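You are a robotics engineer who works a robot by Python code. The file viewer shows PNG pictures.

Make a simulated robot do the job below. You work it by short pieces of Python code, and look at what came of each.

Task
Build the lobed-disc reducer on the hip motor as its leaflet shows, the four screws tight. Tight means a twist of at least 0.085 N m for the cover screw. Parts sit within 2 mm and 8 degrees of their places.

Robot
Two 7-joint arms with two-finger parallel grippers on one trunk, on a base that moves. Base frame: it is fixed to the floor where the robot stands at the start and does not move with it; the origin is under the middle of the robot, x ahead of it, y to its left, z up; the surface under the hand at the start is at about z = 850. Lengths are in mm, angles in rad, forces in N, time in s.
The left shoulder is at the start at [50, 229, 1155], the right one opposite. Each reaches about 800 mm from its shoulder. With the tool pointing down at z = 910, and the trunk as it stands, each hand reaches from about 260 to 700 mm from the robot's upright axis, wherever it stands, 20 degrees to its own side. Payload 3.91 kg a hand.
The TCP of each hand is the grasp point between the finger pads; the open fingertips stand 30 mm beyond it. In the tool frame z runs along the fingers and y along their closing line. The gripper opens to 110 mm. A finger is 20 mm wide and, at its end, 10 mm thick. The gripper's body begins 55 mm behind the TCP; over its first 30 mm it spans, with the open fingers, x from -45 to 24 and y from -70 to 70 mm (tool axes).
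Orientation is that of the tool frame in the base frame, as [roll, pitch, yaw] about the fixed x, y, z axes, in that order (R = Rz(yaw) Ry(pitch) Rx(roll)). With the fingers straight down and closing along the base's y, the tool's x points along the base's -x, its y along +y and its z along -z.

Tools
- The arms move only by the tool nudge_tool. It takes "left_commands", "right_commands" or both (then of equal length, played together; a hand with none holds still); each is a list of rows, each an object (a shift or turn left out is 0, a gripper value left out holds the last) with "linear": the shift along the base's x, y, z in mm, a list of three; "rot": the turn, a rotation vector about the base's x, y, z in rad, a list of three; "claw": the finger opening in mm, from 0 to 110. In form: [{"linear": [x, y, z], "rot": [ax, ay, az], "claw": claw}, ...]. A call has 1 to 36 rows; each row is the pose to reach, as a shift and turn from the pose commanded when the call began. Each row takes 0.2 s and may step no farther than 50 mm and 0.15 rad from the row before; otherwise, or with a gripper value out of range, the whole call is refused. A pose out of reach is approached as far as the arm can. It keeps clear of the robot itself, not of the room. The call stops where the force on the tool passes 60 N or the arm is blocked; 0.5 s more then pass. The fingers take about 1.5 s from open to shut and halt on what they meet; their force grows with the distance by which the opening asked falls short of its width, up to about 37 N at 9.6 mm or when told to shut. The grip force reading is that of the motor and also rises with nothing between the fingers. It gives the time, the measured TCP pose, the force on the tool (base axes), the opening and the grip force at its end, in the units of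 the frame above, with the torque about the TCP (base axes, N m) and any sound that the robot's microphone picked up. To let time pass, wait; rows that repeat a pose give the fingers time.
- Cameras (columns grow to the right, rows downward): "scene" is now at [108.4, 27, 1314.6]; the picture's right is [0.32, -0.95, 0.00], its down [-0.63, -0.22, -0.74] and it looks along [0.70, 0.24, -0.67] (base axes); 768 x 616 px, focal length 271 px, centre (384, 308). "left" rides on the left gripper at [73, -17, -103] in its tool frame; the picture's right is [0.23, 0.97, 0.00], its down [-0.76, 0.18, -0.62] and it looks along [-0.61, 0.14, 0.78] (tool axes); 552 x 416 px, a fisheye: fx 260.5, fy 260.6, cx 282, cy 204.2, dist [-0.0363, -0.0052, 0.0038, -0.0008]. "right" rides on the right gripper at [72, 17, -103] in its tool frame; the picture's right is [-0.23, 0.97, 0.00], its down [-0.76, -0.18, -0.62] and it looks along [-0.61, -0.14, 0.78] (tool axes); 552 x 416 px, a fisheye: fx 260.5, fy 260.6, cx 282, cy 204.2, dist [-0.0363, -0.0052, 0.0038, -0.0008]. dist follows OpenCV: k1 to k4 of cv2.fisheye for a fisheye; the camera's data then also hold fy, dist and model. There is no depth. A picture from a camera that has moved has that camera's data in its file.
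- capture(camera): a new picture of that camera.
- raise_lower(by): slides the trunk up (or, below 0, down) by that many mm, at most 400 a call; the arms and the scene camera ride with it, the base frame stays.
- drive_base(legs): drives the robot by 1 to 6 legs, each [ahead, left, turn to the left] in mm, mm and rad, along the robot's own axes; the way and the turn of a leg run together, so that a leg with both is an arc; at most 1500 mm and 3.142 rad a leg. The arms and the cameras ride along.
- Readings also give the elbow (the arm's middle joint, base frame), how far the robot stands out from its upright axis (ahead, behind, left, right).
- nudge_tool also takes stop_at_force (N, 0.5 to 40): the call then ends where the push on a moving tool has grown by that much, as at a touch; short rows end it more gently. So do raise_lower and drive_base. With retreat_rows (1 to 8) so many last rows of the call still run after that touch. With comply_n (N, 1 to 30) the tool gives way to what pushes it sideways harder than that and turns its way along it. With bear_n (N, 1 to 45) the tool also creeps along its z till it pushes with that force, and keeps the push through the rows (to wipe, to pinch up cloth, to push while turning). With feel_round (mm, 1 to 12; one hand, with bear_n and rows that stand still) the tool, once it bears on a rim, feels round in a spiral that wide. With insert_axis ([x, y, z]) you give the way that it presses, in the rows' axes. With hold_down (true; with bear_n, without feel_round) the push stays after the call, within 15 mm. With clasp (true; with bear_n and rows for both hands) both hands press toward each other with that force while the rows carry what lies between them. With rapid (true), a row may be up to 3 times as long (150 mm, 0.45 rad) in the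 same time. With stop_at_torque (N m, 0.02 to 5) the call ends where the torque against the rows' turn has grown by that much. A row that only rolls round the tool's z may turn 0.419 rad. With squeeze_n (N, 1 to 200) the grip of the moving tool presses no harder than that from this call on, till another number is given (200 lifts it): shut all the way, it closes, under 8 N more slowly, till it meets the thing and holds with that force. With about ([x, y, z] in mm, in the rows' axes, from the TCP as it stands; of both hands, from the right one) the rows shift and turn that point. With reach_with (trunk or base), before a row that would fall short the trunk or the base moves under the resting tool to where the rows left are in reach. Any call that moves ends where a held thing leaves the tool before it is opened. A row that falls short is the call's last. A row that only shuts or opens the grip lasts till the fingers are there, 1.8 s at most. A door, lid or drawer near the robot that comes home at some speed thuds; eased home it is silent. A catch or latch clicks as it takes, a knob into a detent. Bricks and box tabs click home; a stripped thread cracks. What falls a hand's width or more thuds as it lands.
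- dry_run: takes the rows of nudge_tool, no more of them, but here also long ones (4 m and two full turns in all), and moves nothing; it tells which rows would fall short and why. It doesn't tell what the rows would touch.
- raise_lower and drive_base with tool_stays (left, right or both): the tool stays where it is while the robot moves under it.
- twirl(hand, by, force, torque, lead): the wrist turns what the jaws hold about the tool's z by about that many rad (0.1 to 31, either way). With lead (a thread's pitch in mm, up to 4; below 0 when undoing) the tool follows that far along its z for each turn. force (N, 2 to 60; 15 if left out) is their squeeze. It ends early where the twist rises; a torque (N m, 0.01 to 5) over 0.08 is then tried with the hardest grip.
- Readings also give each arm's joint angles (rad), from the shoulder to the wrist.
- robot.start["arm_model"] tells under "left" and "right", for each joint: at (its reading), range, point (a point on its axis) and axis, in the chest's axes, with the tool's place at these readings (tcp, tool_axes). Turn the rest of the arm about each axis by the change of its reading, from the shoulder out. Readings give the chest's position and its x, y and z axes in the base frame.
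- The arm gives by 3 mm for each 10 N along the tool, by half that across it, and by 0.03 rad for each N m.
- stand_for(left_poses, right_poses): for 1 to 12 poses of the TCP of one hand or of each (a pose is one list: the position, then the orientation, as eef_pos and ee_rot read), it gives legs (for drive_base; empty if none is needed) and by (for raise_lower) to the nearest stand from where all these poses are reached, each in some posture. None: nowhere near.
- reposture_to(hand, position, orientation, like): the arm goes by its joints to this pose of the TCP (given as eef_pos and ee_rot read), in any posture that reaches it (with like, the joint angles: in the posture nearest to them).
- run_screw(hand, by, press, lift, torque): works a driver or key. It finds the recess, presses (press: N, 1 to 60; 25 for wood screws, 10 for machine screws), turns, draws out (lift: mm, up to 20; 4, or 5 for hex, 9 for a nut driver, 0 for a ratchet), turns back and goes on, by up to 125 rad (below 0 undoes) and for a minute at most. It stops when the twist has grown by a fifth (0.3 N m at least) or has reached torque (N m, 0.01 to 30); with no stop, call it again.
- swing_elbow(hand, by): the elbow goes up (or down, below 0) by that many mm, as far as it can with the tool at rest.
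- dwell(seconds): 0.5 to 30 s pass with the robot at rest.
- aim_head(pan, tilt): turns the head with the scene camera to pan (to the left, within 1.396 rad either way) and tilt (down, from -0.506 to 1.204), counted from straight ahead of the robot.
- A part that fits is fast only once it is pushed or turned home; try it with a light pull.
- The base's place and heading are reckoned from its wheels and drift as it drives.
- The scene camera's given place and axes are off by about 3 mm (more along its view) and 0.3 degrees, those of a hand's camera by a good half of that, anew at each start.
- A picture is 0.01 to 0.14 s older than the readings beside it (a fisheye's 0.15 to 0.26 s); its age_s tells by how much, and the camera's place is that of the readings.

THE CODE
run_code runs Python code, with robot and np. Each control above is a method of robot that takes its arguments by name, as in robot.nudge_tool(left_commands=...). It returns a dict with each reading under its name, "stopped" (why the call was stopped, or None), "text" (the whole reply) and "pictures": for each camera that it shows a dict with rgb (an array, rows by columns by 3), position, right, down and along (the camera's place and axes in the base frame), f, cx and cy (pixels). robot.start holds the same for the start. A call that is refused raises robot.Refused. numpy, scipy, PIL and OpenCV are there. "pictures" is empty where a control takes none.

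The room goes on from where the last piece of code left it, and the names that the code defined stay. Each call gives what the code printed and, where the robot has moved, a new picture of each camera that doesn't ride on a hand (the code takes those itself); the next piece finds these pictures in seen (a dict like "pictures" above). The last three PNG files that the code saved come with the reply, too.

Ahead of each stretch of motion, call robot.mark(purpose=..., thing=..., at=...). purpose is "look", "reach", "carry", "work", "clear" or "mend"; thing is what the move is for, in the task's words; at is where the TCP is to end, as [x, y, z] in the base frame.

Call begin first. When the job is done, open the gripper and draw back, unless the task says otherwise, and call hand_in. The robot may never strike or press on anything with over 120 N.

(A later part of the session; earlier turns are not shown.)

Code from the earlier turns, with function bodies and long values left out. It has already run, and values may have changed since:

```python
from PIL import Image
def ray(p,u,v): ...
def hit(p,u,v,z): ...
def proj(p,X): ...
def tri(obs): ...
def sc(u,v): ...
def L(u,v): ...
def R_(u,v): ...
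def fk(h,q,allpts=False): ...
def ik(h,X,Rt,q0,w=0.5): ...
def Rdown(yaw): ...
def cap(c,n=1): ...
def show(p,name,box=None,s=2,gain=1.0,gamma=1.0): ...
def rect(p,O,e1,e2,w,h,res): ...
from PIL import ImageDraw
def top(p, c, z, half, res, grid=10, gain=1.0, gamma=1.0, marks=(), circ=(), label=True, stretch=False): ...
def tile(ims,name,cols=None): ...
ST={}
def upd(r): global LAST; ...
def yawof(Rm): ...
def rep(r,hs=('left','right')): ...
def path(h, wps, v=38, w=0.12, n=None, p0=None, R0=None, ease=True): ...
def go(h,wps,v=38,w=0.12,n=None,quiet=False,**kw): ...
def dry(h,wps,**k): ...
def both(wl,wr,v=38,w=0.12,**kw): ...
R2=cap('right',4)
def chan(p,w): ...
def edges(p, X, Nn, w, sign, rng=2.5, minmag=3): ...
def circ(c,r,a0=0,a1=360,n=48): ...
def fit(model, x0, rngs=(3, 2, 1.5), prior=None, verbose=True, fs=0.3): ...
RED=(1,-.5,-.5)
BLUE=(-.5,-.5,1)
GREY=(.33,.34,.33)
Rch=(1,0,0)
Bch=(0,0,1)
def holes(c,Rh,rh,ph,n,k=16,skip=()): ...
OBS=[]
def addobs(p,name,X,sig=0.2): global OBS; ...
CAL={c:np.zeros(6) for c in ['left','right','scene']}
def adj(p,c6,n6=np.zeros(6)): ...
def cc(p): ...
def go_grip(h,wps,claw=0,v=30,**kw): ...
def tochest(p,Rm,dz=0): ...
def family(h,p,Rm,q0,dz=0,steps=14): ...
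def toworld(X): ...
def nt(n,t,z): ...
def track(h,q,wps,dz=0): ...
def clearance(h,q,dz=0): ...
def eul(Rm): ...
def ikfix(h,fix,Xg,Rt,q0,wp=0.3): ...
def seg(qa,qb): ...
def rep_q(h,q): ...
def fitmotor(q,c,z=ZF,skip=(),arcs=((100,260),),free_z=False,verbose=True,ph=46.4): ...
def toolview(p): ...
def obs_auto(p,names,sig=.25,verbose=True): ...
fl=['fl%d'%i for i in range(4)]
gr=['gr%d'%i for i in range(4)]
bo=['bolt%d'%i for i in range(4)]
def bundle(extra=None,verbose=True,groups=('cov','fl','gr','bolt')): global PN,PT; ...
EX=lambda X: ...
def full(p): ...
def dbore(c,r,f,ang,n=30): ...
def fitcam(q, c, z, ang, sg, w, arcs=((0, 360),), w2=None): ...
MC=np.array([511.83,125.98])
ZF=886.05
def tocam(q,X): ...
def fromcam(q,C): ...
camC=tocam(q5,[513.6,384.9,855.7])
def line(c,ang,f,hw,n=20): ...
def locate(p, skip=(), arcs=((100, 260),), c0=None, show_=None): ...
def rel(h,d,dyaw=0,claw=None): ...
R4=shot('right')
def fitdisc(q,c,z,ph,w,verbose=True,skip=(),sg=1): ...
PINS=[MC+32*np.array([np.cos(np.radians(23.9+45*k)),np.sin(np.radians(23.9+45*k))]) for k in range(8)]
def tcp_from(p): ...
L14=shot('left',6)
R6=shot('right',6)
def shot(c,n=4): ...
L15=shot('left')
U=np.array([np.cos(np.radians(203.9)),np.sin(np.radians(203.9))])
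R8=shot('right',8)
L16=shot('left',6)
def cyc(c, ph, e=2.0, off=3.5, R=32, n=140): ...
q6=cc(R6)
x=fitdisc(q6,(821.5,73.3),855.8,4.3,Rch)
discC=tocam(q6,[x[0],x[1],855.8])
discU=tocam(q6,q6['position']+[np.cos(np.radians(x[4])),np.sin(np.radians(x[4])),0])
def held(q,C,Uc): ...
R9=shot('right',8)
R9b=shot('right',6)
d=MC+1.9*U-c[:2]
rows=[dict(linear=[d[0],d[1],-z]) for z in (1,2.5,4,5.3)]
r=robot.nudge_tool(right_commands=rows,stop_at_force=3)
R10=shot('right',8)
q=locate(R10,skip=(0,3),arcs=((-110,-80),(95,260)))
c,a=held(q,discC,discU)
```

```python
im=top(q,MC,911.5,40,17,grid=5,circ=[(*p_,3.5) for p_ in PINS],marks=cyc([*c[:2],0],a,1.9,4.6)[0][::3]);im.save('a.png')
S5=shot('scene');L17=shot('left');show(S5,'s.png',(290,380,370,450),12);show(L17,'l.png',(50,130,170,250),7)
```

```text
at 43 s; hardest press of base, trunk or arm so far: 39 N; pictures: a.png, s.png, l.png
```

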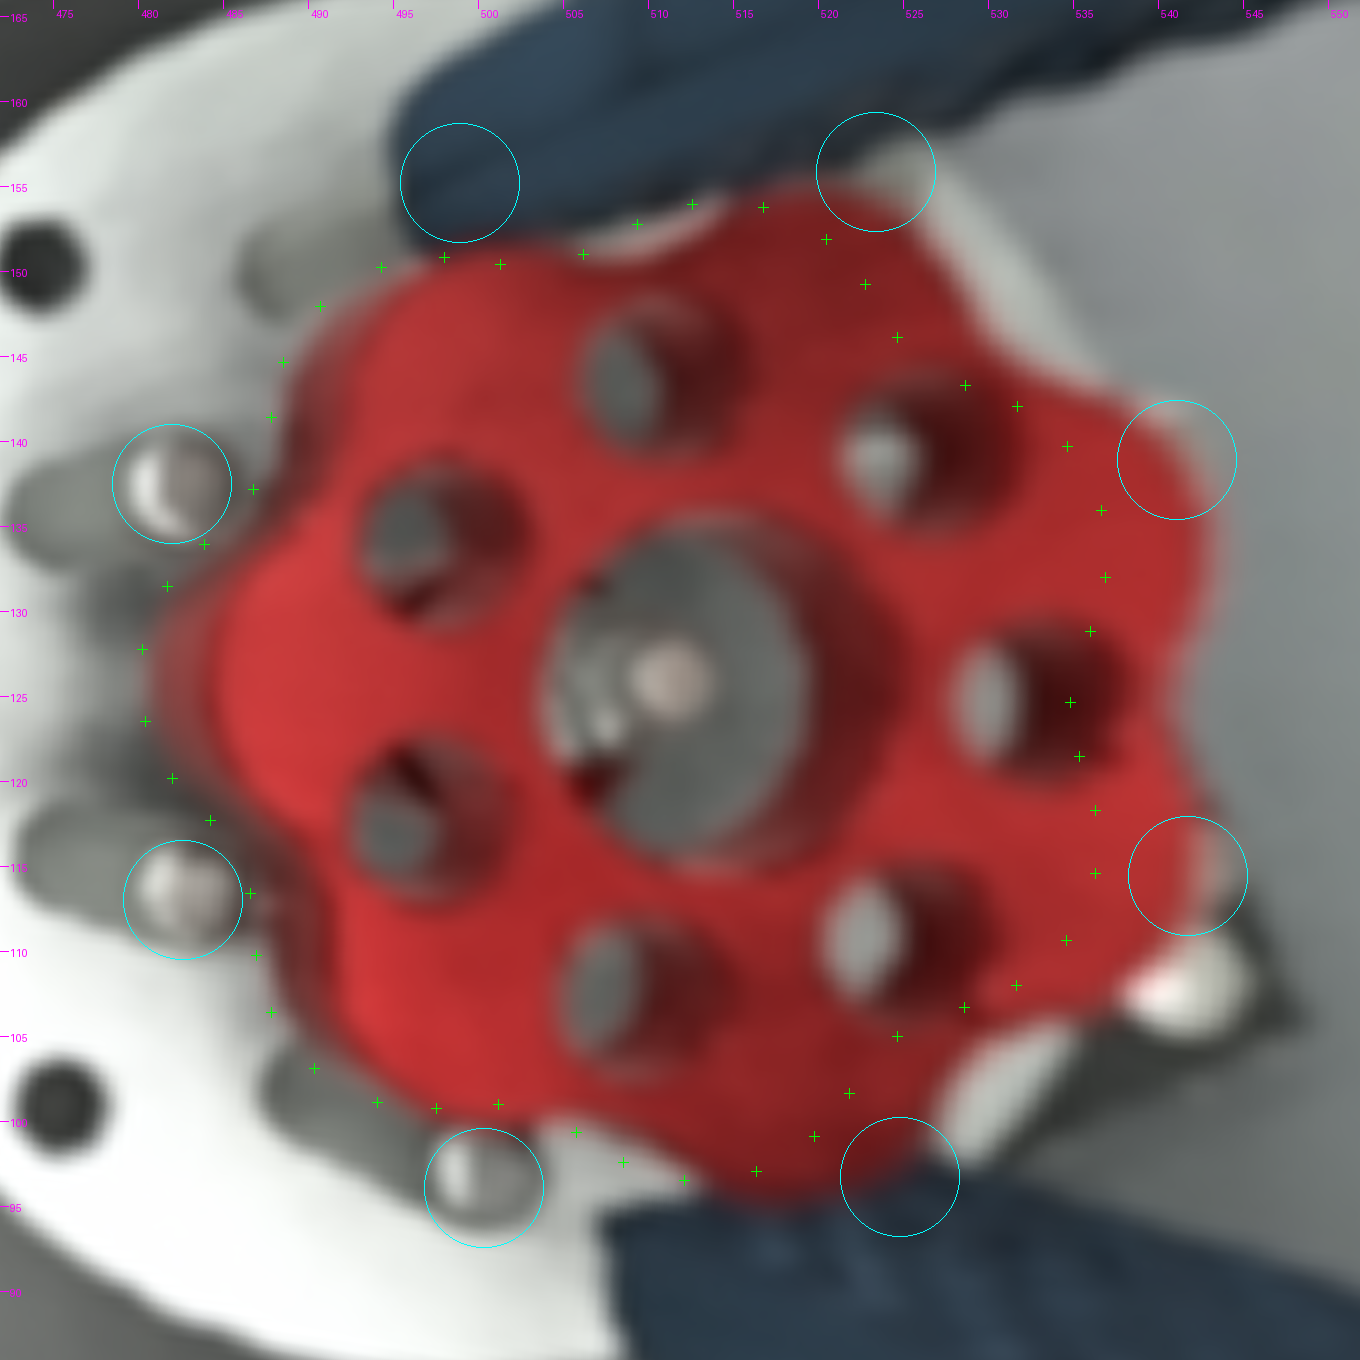

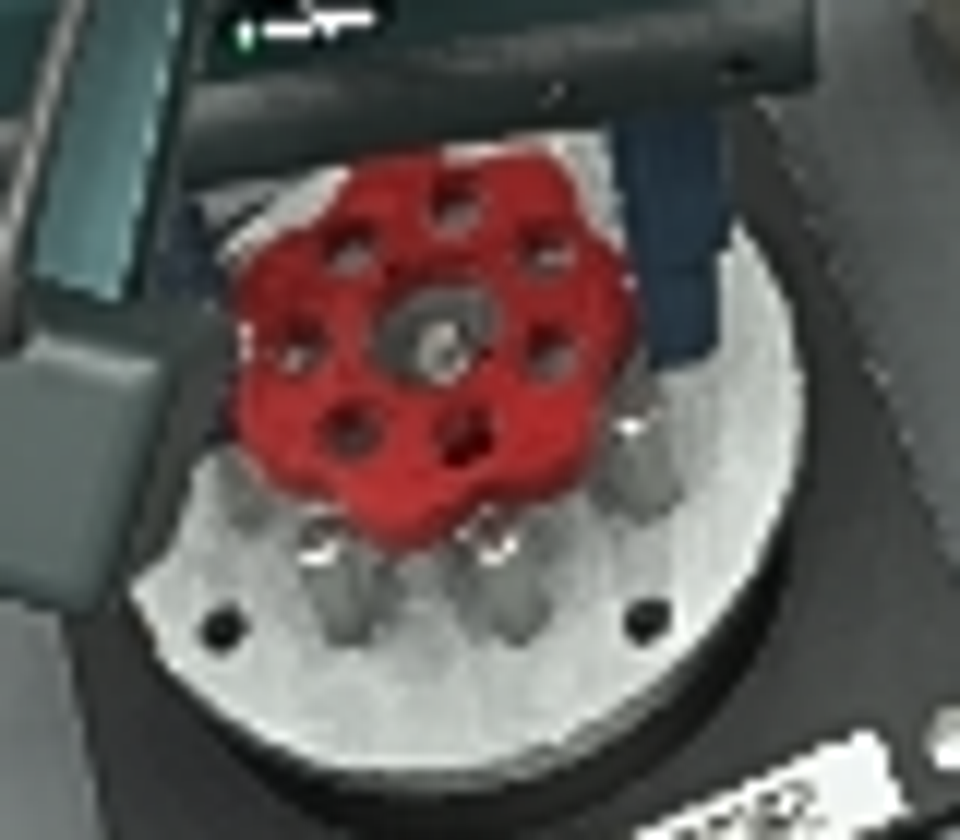

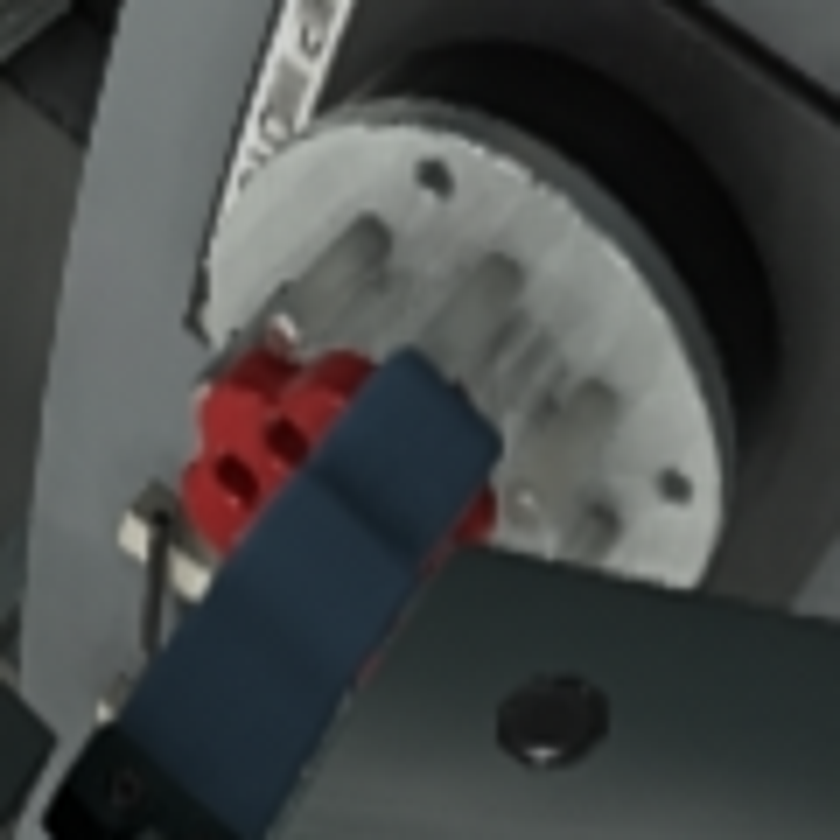

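```python
qL=locate(L17,skip=(2,3),arcs=((20,160),))
def overlay(q,box,s,curves,name,gain=1.0):
    a=np.clip(q['avg']*gain,0,255).astype(np.uint8);im=Image.fromarray(a).crop(box);im=im.resize((im.width*s,im.height*s),Image.BICUBIC);d=ImageDraw.Draw(im)
    for X,col in curves:
        uv=(proj(q,np.asarray(X,float))-box[:2]+.5)*s
        d.line([tuple(v) for v in uv],fill=col)
    im.save(name);return im
def ring(c,r): X=circ(c,r,n=32)[0];return np.vstack([X,X[:1]])
tp=ST['right']['p'];Rr=ST['right']['R']
def tipbox(z): return np.array([tp+Rr@np.array([x,y,z]) for x,y in [(-10,28),(10,28),(10,38),(-10,38),(-10,28)]])
cur=[(ring([*p_,911.5],3.5),(0,255,255)) for p_ in PINS]+[(tipbox(30),(255,255,0)),(cyc([*c[:2],c[2]],a,1.9,4.8)[0],(0,255,0)),(cyc([*c[:2],c[2]-8.5],a,1.9,4.8)[0],(255,0,255))]
overlay(qL,(65,150,145,220),16,cur,'a.png',1.3)
D=cyc([*c[:2],0],a,1.9,4.8,n=720)[0][:,:2]
print([round(np.linalg.norm(D-p_,axis=1).min()-3.5,1) for p_ in PINS])
```

```text
fit [510.42, 127.79, 886.5, 2.95, 46.16] n 88 med 0.2
[np.float64(1.9), np.float64(1.6), np.float64(1.1), np.float64(0.6), np.float64(0.7), np.float64(1.6), np.float64(2.0), np.float64(2.1)]
at 43 s; hardest press of base, trunk or arm so far: 39 N; pictures: a.png
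```

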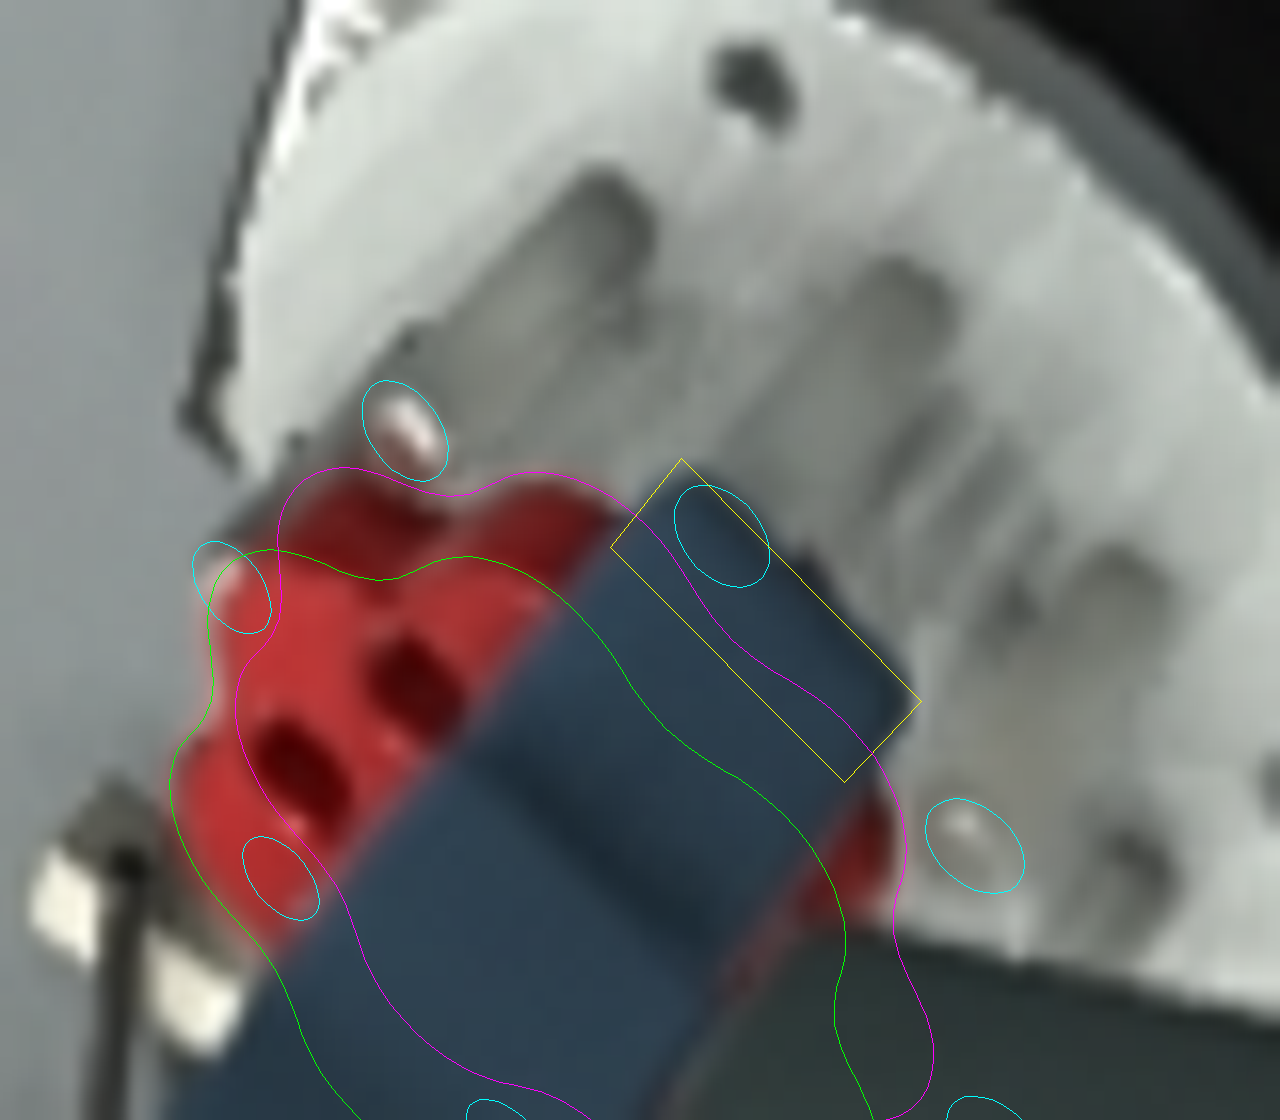

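```python
rows=[dict(linear=[.9,-.25,.3]),dict(linear=[.9,-.25,0])]+[dict(linear=[.9,-.25,-z]) for z in (1,2,3,4)]
r=robot.nudge_tool(right_commands=rows,stop_at_force=4);rep(r,('right',))
R11=shot('right',8);show(R11,'r.png',(170,30,410,230),5)
q=locate(R11,skip=(0,3),arcs=((-110,-80),(95,260)))
c,a=held(q,discC,discU);print(c,a,'target',MC+1.9*U)
```

```text
t 45.0 stopped: stopped in row 6 (right hand): the force on the tool changed by as much as was asked; the commanded pose now lies on the row's line, as far along as the tool got
  > right joints allow a turn about the tool's z of: [4.363, -1.571]
  > hardest press of base, trunk or arm so far: 39 N
  > stopped in row 6 (right hand): the force on the tool changed by as much as was asked; the commanded pose now lies on the row's line, as far along as the tool got
right p [509.8 125.8 946.9] yaw 10.6 z [0.003, 0.004, -1.0] w 54.5 g 20.2 F [-0.2  0.8 -0.4] T [-0.04  0.01  0.01] q [ 1.5   0.42 -1.66  2.02 -1.68  1.5  -1.31]
chest [ 173.8   15.9 1182.5]
fit [512.73, 126.63, 887.26, 3.18, 46.6] n 129 med 0.1
[510.18 124.8  920.03] -1.918863823305278 target [510.09 125.21]
at 45 s; hardest press of base, trunk or arm so far: 39 N; pictures: scene, r.png
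```

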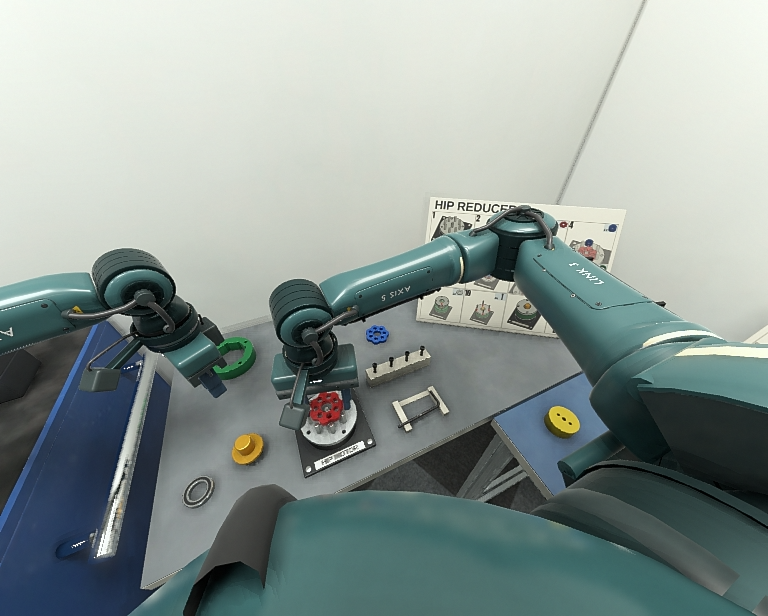

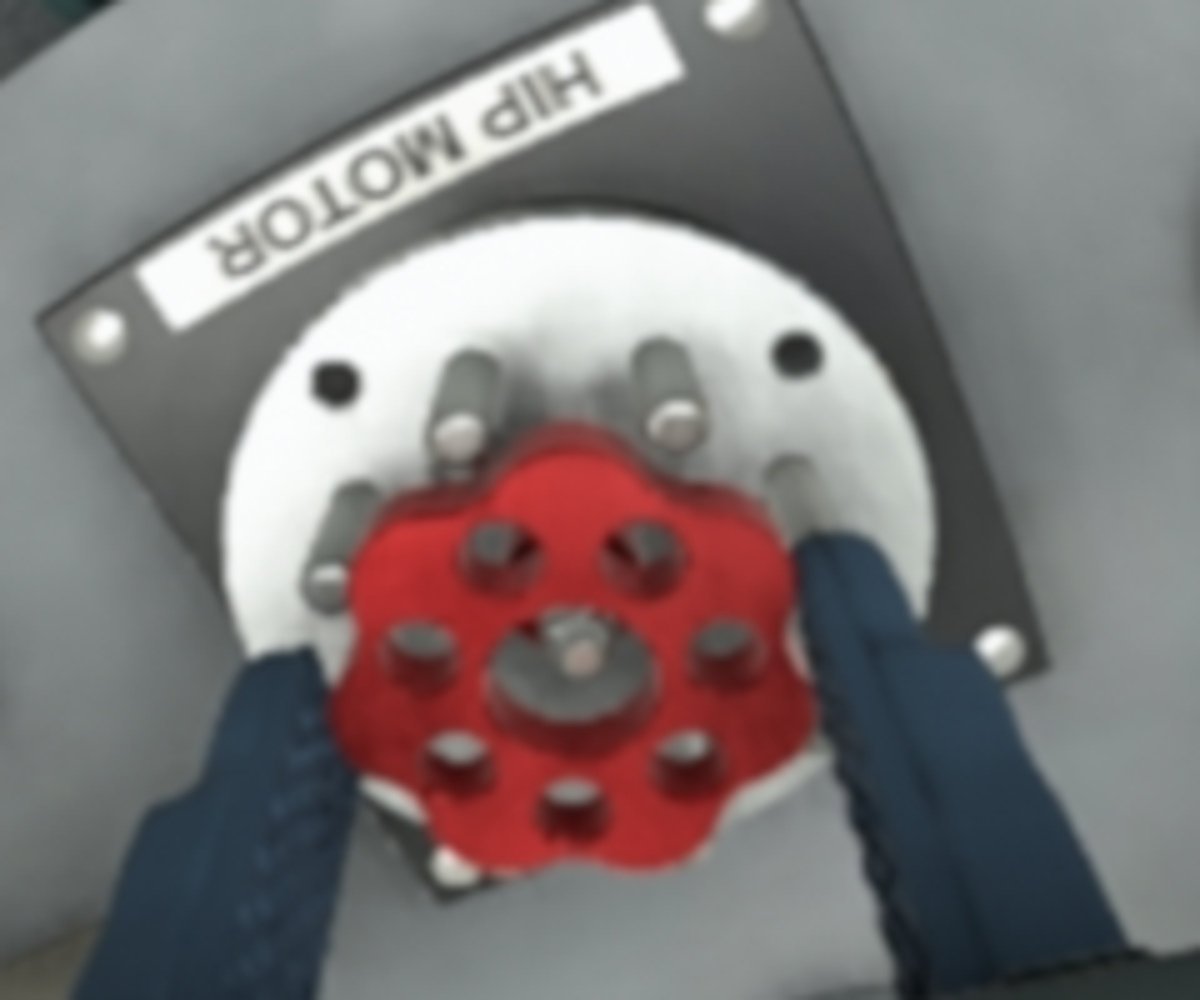

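```python
r0=robot.nudge_tool(right_commands=[dict(linear=[0,0,-1.5]),dict(linear=[0,0,-3])]+[dict(linear=[0,0,-3])]*4);rep(r0,('right',))
F=ST['right']['F'];Tq=ST['right']['T'];print('contact x,y rel TCP',-Tq[1]/F[2]*1000,Tq[0]/F[2]*1000)
R12=shot('right',8);show(R12,'r.png',(170,30,410,230),5)
q=locate(R12,skip=(0,3),arcs=((-110,-80),(95,260)))
c,a=held(q,discC,discU);print(c,a,'target',MC+1.9*U)
```

```text
t 46.2 stopped: None
  > right joints allow a turn about the tool's z of: [4.363, -1.571]
  > hardest press of base, trunk or arm so far: 39 N
right p [509.8 125.8 946.9] yaw 10.6 z [0.005, 0.005, -1.0] w 54.5 g 20.2 F [-1.4 -1.1  8.2] T [-0.04  0.04  0.  ] q [ 1.5   0.42 -1.66  2.02 -1.68  1.5  -1.31]
chest [ 173.5   15.7 1182.5]
contact x,y rel TCP -4.878048780487806 -4.878048780487806
fit [512.69, 126.66, 887.25, 3.17, 46.56] n 129 med 0.1
[510.25 124.85 920.02] -1.8687125868260381 target [510.09 125.21]
at 46 s; hardest press of base, trunk or arm so far: 39 N; pictures: scene, r.png
```

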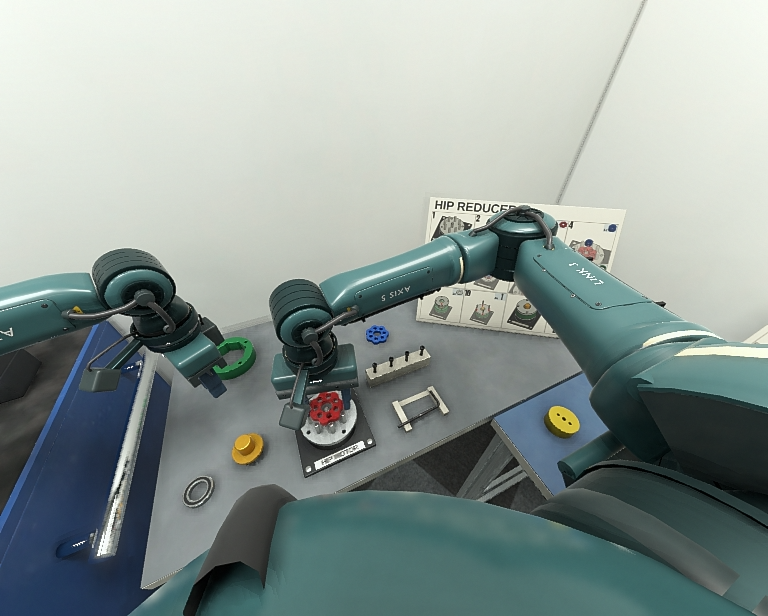

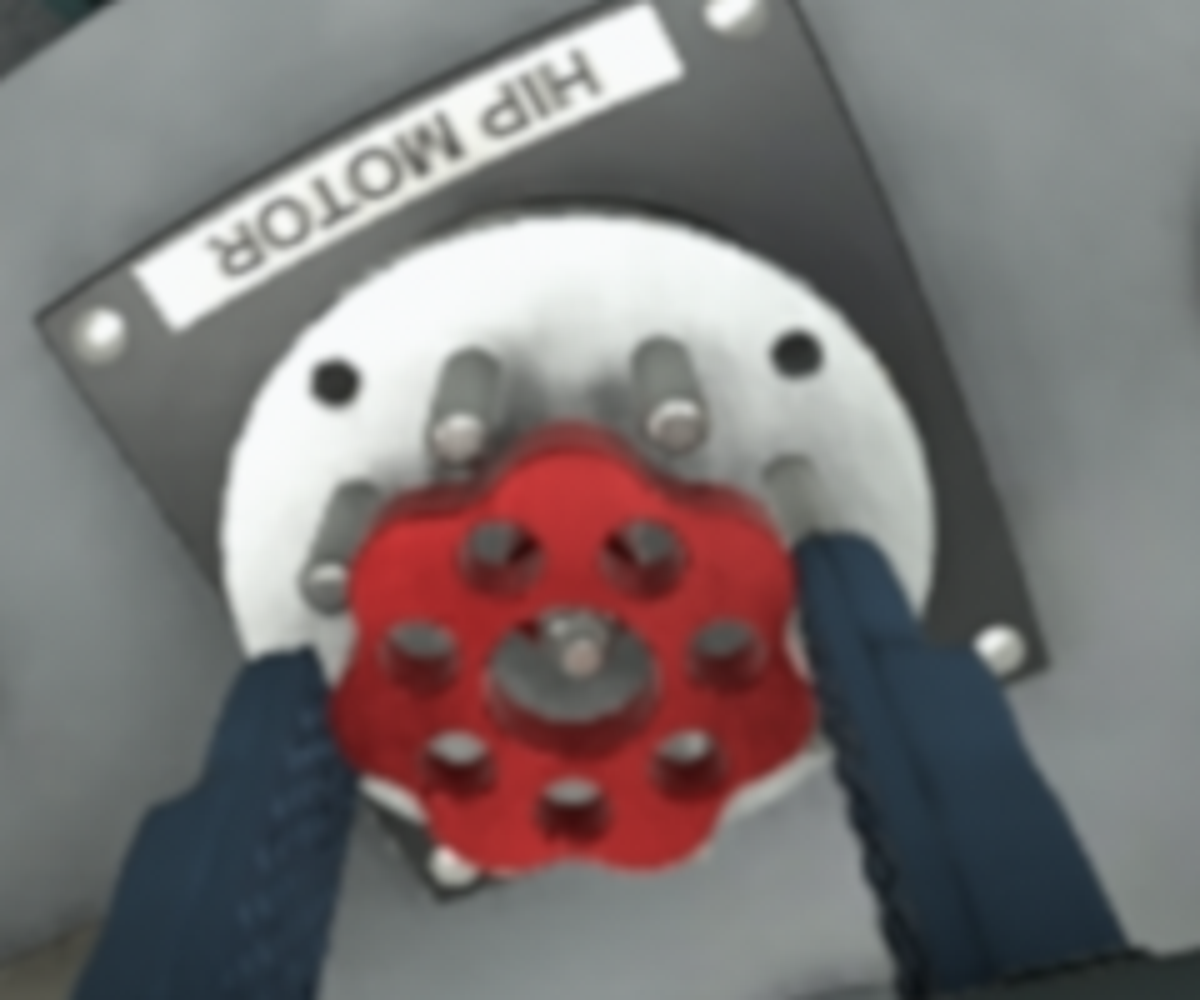

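```python
rows=[dict(linear=[0,0,3.3]),dict(linear=[0,0,3.3]),dict(linear=[0,0,3.3],claw=62),dict(linear=[0,0,3.3],claw=62)]
r=robot.nudge_tool(right_commands=rows);rep(r,('right',))
R13=shot('right',8);show(R13,'r.png',(170,30,410,230),5)
q=locate(R13,skip=(0,3),arcs=((-110,-80),(95,260)))
def fitdisc3(q,c,ph,w,skip=(),centre=False):
    return fit(lambda x:[(q,*holes(x[:3],17.55,x[3],x[4],7,skip=skip),w,1),(q,*cyc(x[:3],x[4]+(0 if w==Rch else 180/7),1.9,x[5]),RED if w==Rch else BLUE,-1)][:2 if centre else 1],[*c,4.4,ph,5],rngs=(4,3,2,1.5),prior=lambda y:np.array([(y[5]-5)*.01]))
tile([top(q,MC+1.9*U,z,42,8,marks=cyc([*(MC+1.9*U),0],-1.8,1.9,5)[0][::3]) for z in (ZF+8,ZF+16)],'a.png')
```

```text
t 47.3 stopped: None
  > right joints allow a turn about the tool's z of: [4.363, -1.571]
  > hardest press of base, trunk or arm so far: 39 N
right p [509.9 125.8 946.9] yaw 10.6 z [0.004, 0.002, -1.0] w 62.5 g 0.0 F [-0.1  0.  -0.2] T [ 0.01 -0.03 -0.03] q [ 1.5   0.42 -1.66  2.02 -1.68  1.5  -1.31]
chest [ 173.9   15.9 1182.5]
fit [512.61, 126.64, 887.39, 3.15, 46.56] n 129 med 0.1
at 47 s; hardest press of base, trunk or arm so far: 39 N; pictures: scene, r.png, a.png
```

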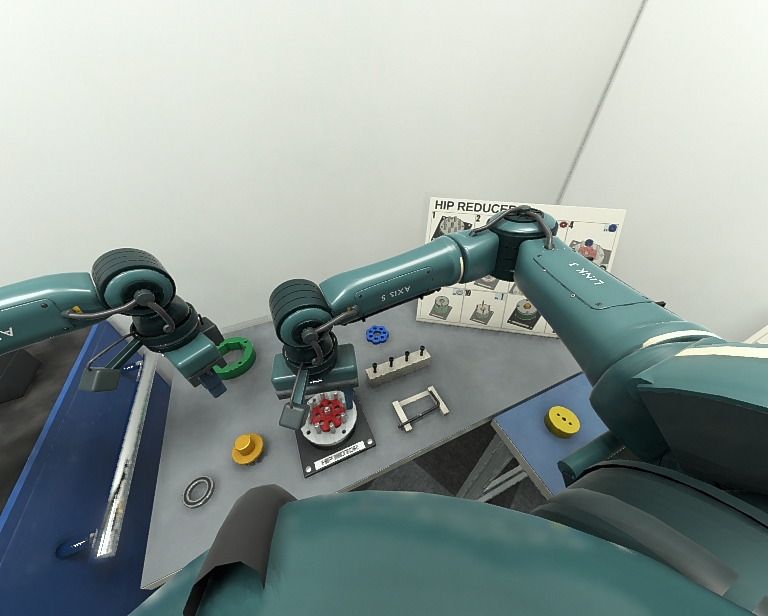

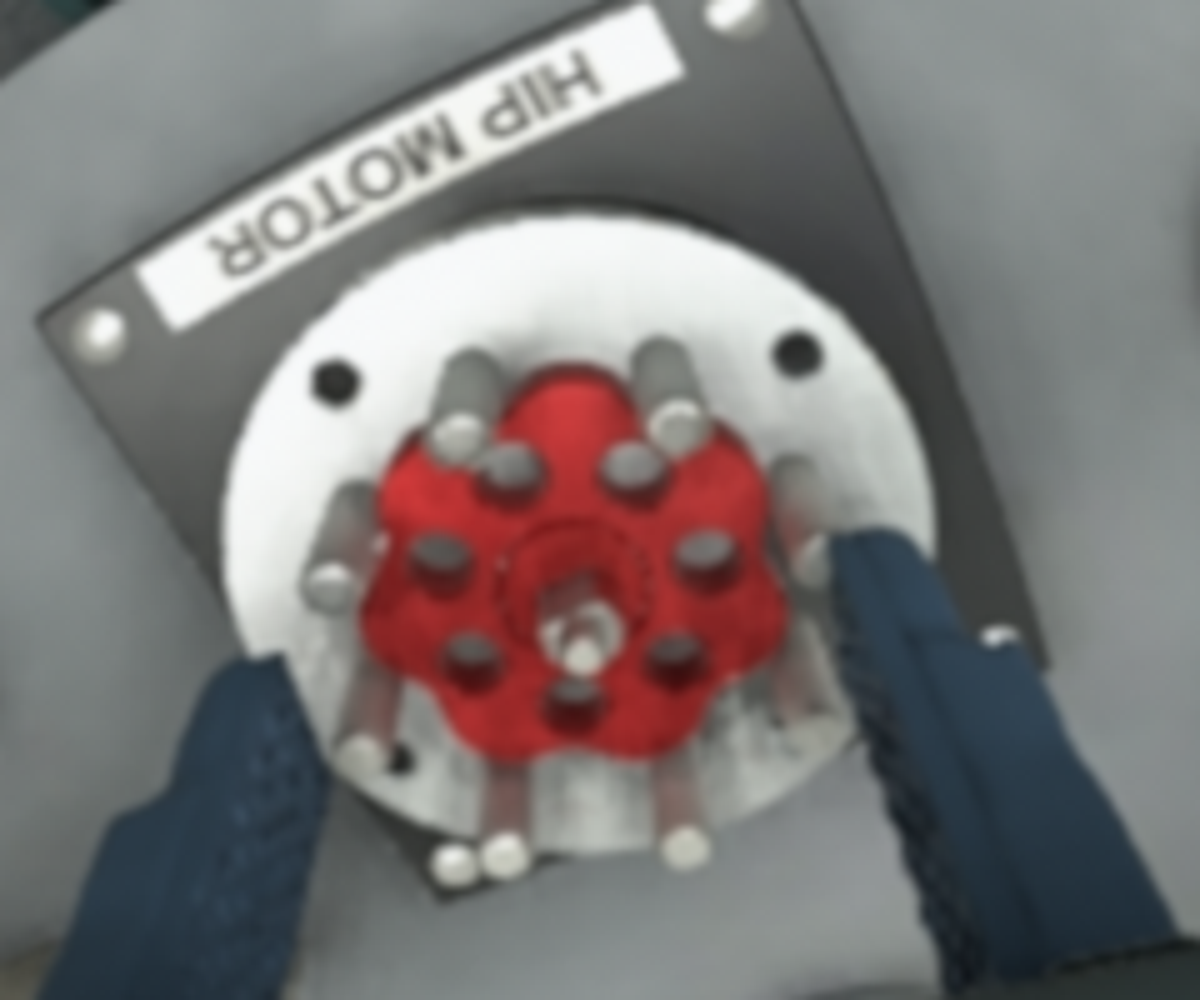

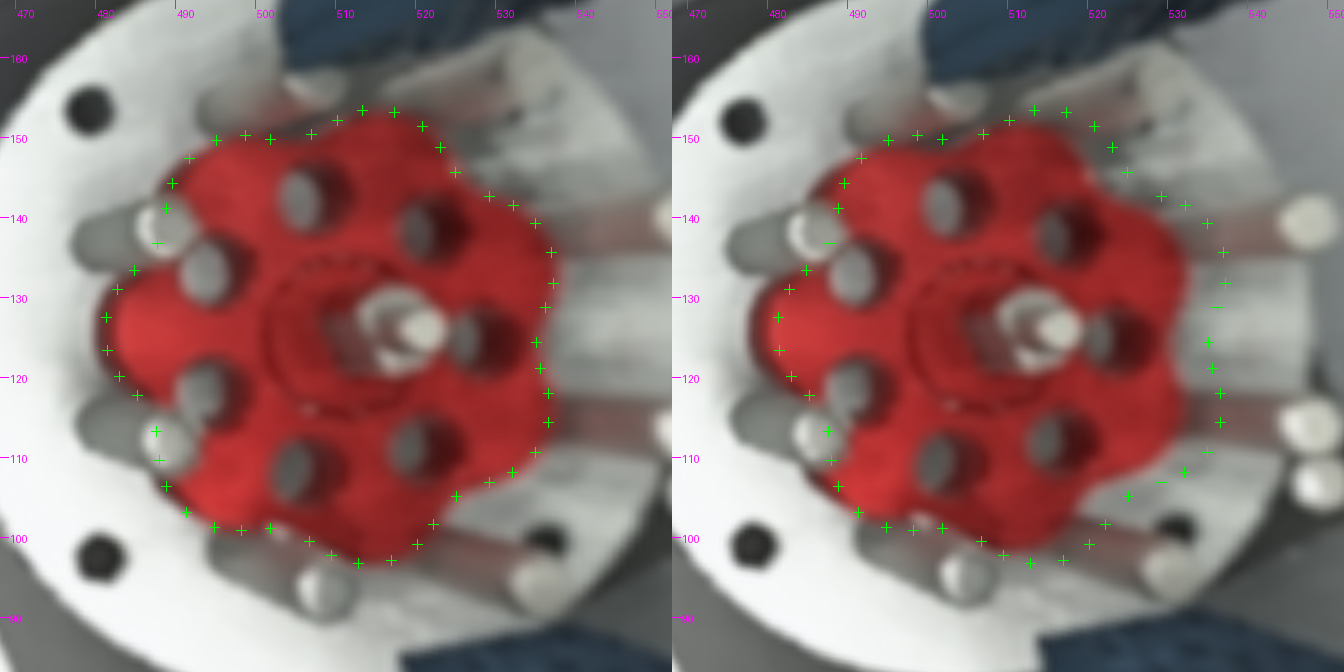

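```python
ZOFF=34.7
def obs_brg(p):
    q=cc(p);X=PT['brg'];x=fit(lambda x:[(q,*circ([x[0],x[1],X[2]],x[2]),GREY,-1),(q,*circ([x[0],x[1],X[2]],x[3]),GREY,1)],[*X[:2],15.3,18.5],rngs=(1.5,1,1)); addobs(q,'brg',[x[0],x[1],X[2]],.3);OBS[-1]=(p,)+OBS[-1][1:]
show(L14,'l.png')
obs_auto(L14,gr+bo,.3);obs_auto(L15,gr+bo,.3);obs_brg(L15);obs_brg(L14);obs_auto(L16,gr+bo,.3)
bundle(EX,verbose=False);print(CAL,PN[L14['id']],np.mean([PT[n] for n in fl],0),PT['bc'])
q14=full(L14);dzb=np.mean([PT[n] for n in fl],0)[2]-ZF
zt=PT['bc'][2]
xb=fitcam(q14,(559.3,318.5),zt,-20,-1,Bch)
bcC=tocam(q14,[*xb[:2],zt]);print(bcC,camC)
ims=[top(q14,xb[:2],zt,12,20,grid=2,gain=1.8,circ=[xb[:3]],marks=dbore([*xb[4:6],0],xb[6],xb[7],xb[3])[0][::3])]
for p in (L15,L17):
    q=cc(p);C=fromcam(q,bcC);a0=-20+np.degrees(yawof(p['tR']))-95
    x=fit(lambda x:[(q,*line(C,x[0],x[1],2.8),Bch,-1)],[a0,5.6],rngs=(2,1.5,1.5));print(a0)
    ims.append(top(q,C[:2],C[2],12,20,grid=2,gain=1.8,circ=[(C[0],C[1],9)],marks=line(C,a0,5.6,4,5)[0]))
tile(ims,'a.png')
```

```text
left 23 gr2(2.3,1.3,r3.4) gr3(2.9,1.5,r3.3)
left 25 gr0(0.1,0.2,r3.3) gr1(0.3,0.3,r3.2) gr2(0.1,0.1,r3.5) gr3(0.1,0.3,r3.5)
fit [406.41, 316.28, 15.48, 18.39] n 96 med 0.1
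fit [406.93, 316.25, 15.37, 18.59] n 96 med 0.1
left 28 gr0(0.6,2.3,r3.3) gr1(-0.0,2.3,r3.3) gr2(-0.1,2.0,r3.1) gr3(0.5,1.8,r2.8) bolt0(-0.7,0.5,r4.5) bolt2(-0.5,0.8,r4.5)
{'left': array([ 0.5 , -0.06, -0.99,  1.96,  0.23, -1.88]), 'right': array([ 0.07, -0.55,  1.27,  0.88,  0.17, -1.99]), 'scene': array([-2.36, -1.81, -0.71, -2.01,  2.32, -2.12])} [-1.02 -0.14 -0.8  -0.22  0.86 -0.56] [511.92 126.94 886.06] [559.33 318.68 855.49]
fit [560.61, 318.48, 9.09, -15.64, 562.42, 318.26, 5.35, 3.83] n 80 med 0.2
   ecc 1.83 dir 353.2
[ -0.15 -23.27 149.36] [  0.68 -21.87 145.96]
fit [-16.94, 6.73] n 13 med 0.09
-20.026936797414166
fit [-150.35, 6.64] n 15 med 0.12
-151.24488920167647
at 47 s; hardest press of base, trunk or arm so far: 39 N; pictures: l.png, a.png
```

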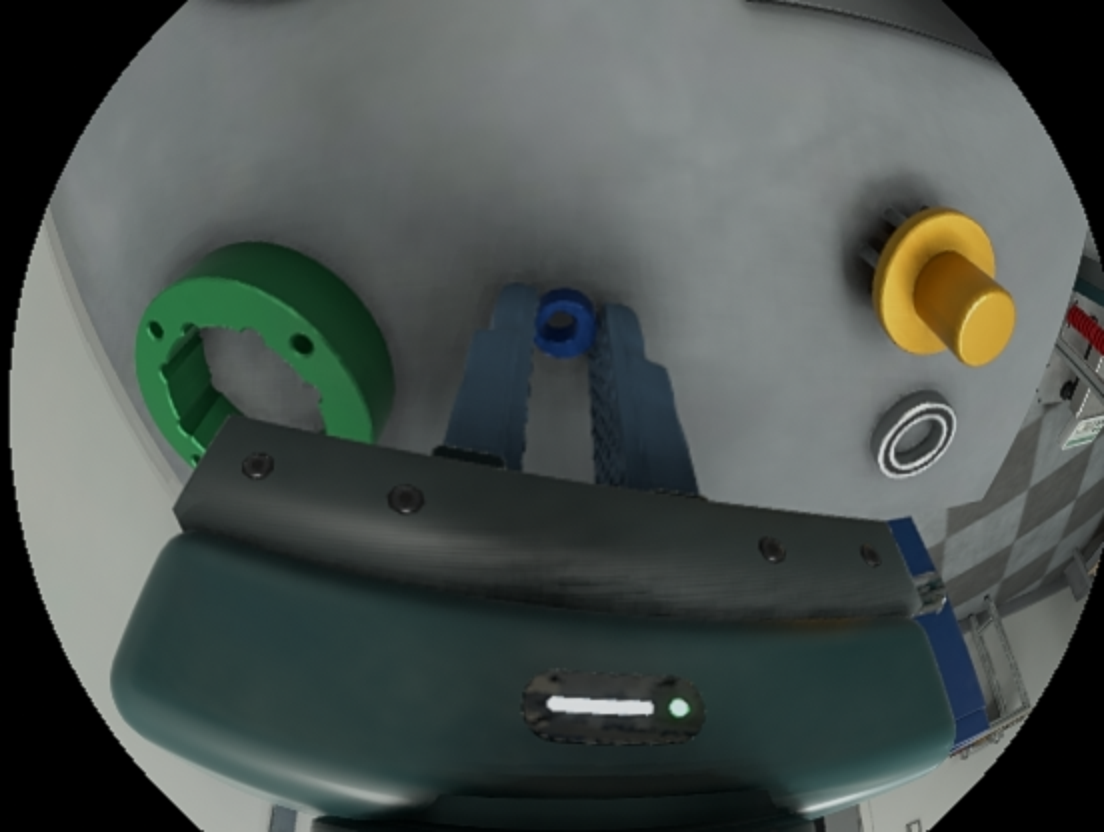

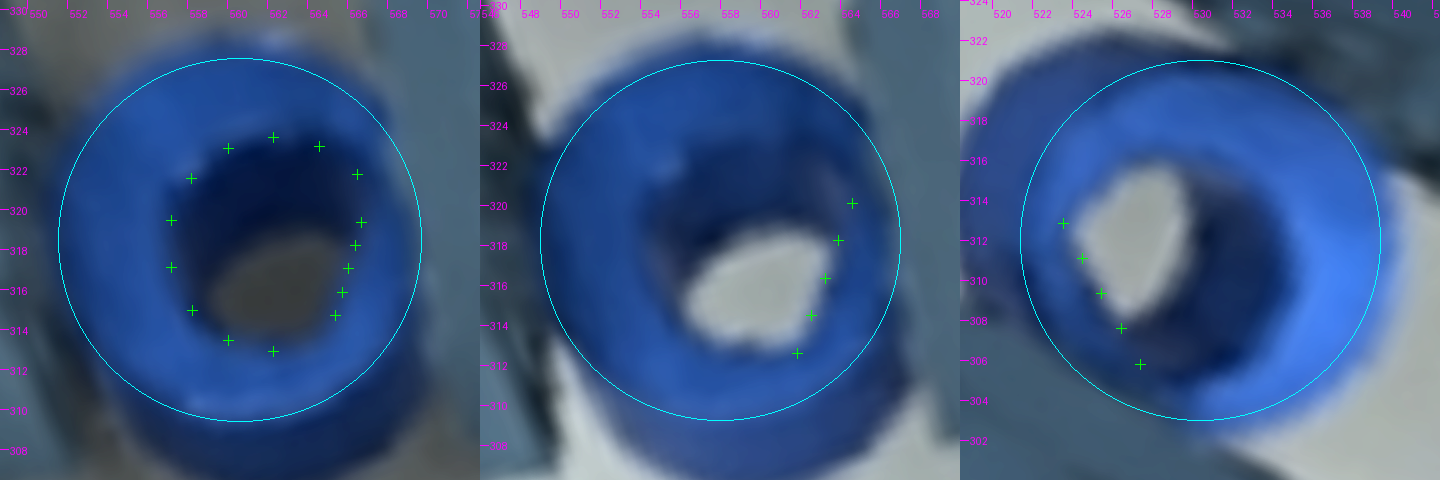

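```python
robot.mark(purpose='carry',thing='blue cam (left hand); right hand reaches for the blue disc',at=[513.6,126.8,962])
yb=np.radians(5.9);clb=np.array([-np.sin(yb),np.cos(yb),0]);tb=np.array([733.8,44.6,915])-1.15*clb
rr=path('right',[([512,125,975],Rdown(np.radians(10)),72),([660,70,975],Rdown(yb),72),(tb,Rdown(yb),72)])
ll=path('left',[([520,200,980],Rdown(np.radians(-40)),None),([513.6,126.8,962],Rdown(np.radians(-42.2)),None)])
ll=[dict(linear=[0,0,0])]*5+ll
rr=rr+[rr[-1]]*(len(ll)-len(rr));ll=ll+[ll[-1]]*(len(rr)-len(ll))
print(len(ll),robot.dry_run(left_commands=ll,right_commands=rr)['text'])
r=robot.nudge_tool(left_commands=ll,right_commands=rr);rep(r)
print('elbow',LAST['left_elbow'],clearance('left',ST['left']['q']))
L18=shot('left',8);R14=shot('right',6);show(L18,'l.png',(170,30,410,230),5);show(R14,'r.png')
```

```text
12 every row is in reach
t 50.2 stopped: None
  > left joints allow a turn about the tool's z of: [0.349, -5.585]
  > right joints allow a turn about the tool's z of: [5.061, -0.873]
  > hardest press of base, trunk or arm so far: 39 N
left p [514.1 124.6 960.8] yaw -42.1 z [-0.0, -0.0, -1.0] w 17.9 g 37.3 F [ 0.3  0.3 -0.3] T [-0.03 -0.01  0.  ] q [ 1.56  0.16 -1.66  1.81 -1.6   1.48 -2.65]
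right p [736.4  39.6 914.8] yaw 5.8 z [-0.003, 0.003, -1.0] w 72.3 g 0.0 F [-0.2  0.3 -0.4] T [-0.01 -0.02 -0.01] q [ 1.44  0.67 -1.62  1.47 -1.66  1.43 -2.02]
chest [ 173.9   15.9 1182.5]
elbow [396.4, 401.2, 1176.5] 117.47962984023374
at 50 s; hardest press of base, trunk or arm so far: 39 N; pictures: scene, l.png, r.png
```

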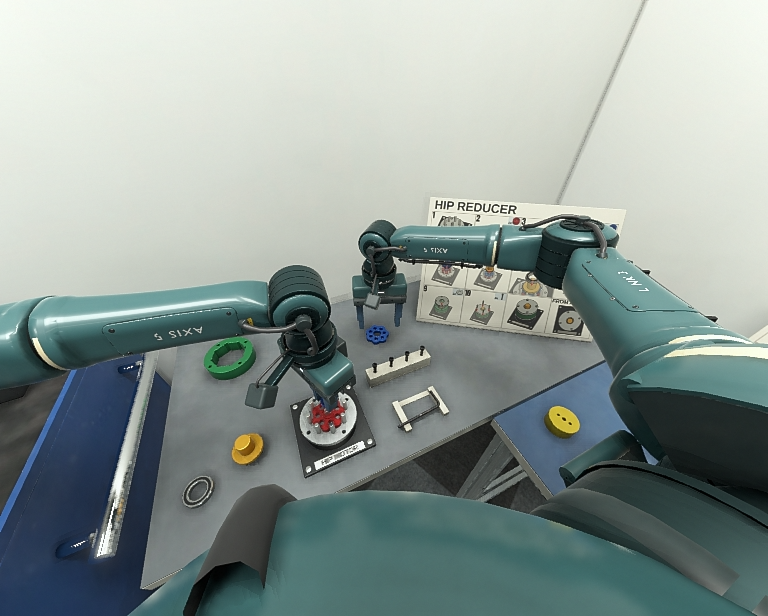

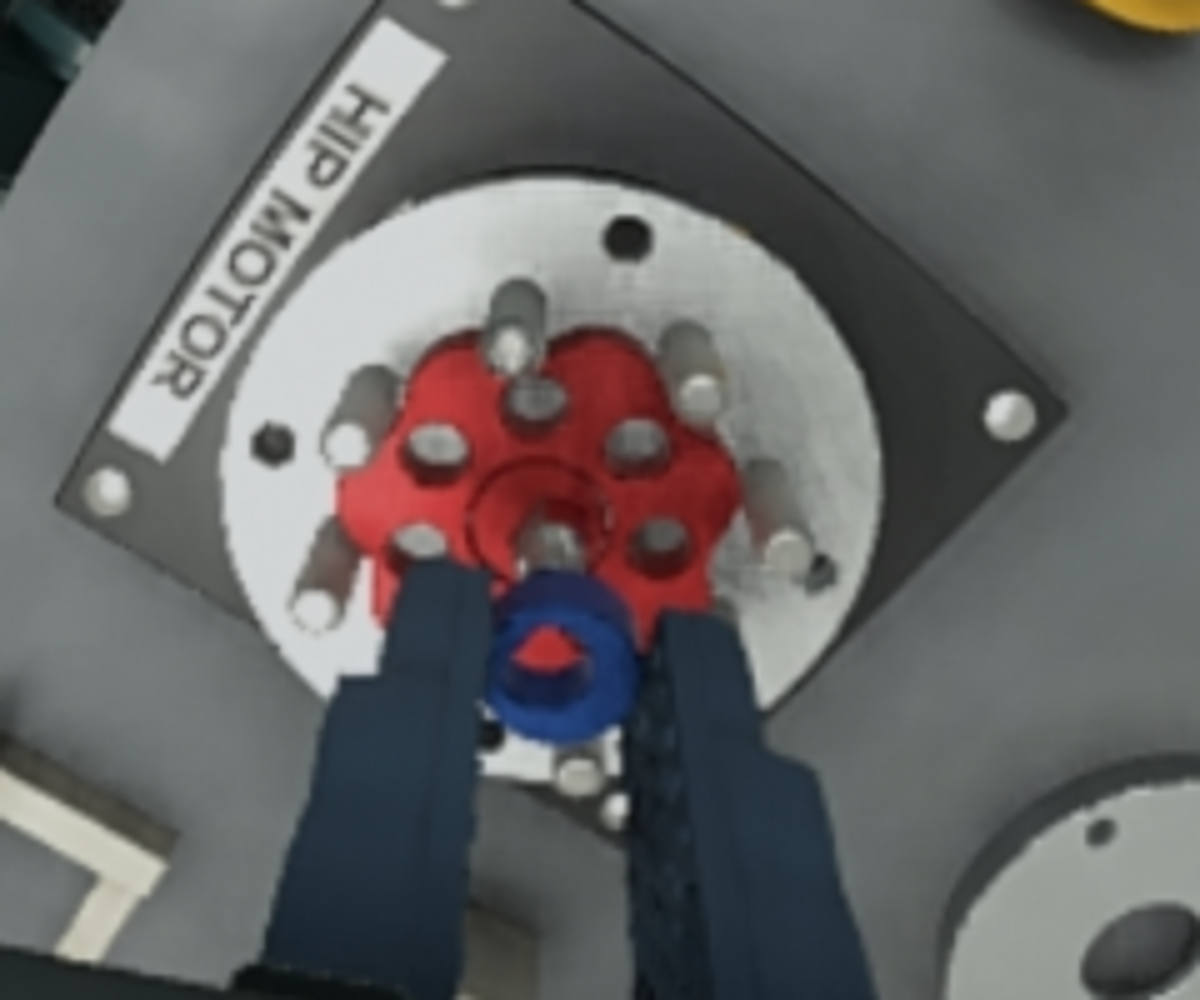

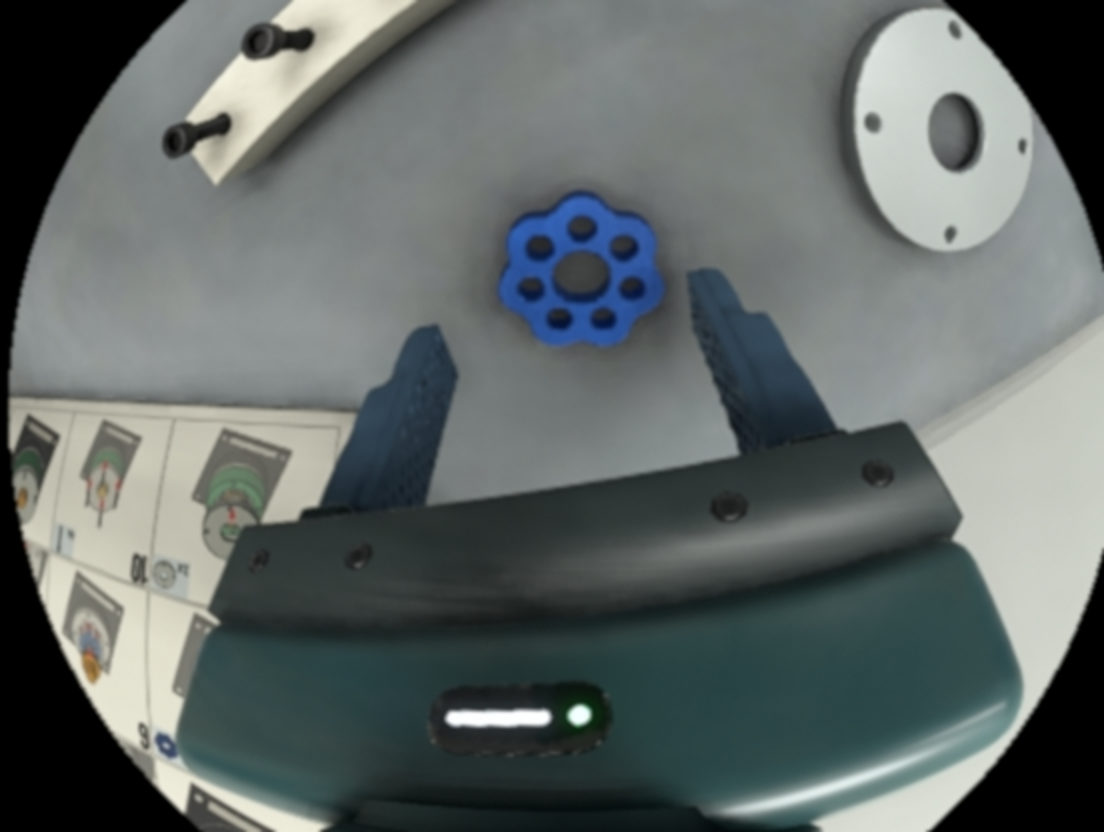

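```python
for p in (L18,R14): print(tcp_from(p),p['tp'])
q=locate(L18,skip=(0,3),arcs=((30,250),))
C=fromcam(q,bcC);print('blue cam',C,'target',MC-2*U)
x=fit(lambda x:[(q,*line(C,x[0],x[1],2.4),RED,1)],[204,5.4],rngs=(2,1.5,1.5))
xr=fit(lambda x:[(q,*holes([x[0],x[1],ZF+9],x[2],x[3],x[4],7,skip=(0,1,5,6)),Rch,1)],[*(MC+2*U),17.55,4.3,-1.8],prior=lambda y:np.array([(y[2]-17.55)*3]))
tile([top(q,C[:2],C[2],12,25,grid=2,gain=1.5,circ=[(C[0],C[1],9)],marks=dbore([*(C[:2]+2*U),0],5.3,3.5,204)[0][::3]),top(q,MC,ZF+9,24,12.5,grid=5,circ=[(*(MC+2*U),9.2)])],'a.png')
```

```text
[514.49 124.48 961.09] [514.1 124.6 960.8]
[735.68  40.27 915.02] [736.4  39.6 914.8]
fit [511.81, 124.6, 885.71, 3.38, 46.37] n 89 med 0.1
blue cam [514.3  126.54 933.26] target [513.66 126.79]
fit [201.24, 5.78] n 20 med 0.08
fit [510.25, 125.13, 17.58, 5.33, -1.92] n 46 med 0.2
at 50 s; hardest press of base, trunk or arm so far: 39 N; pictures: a.png
```

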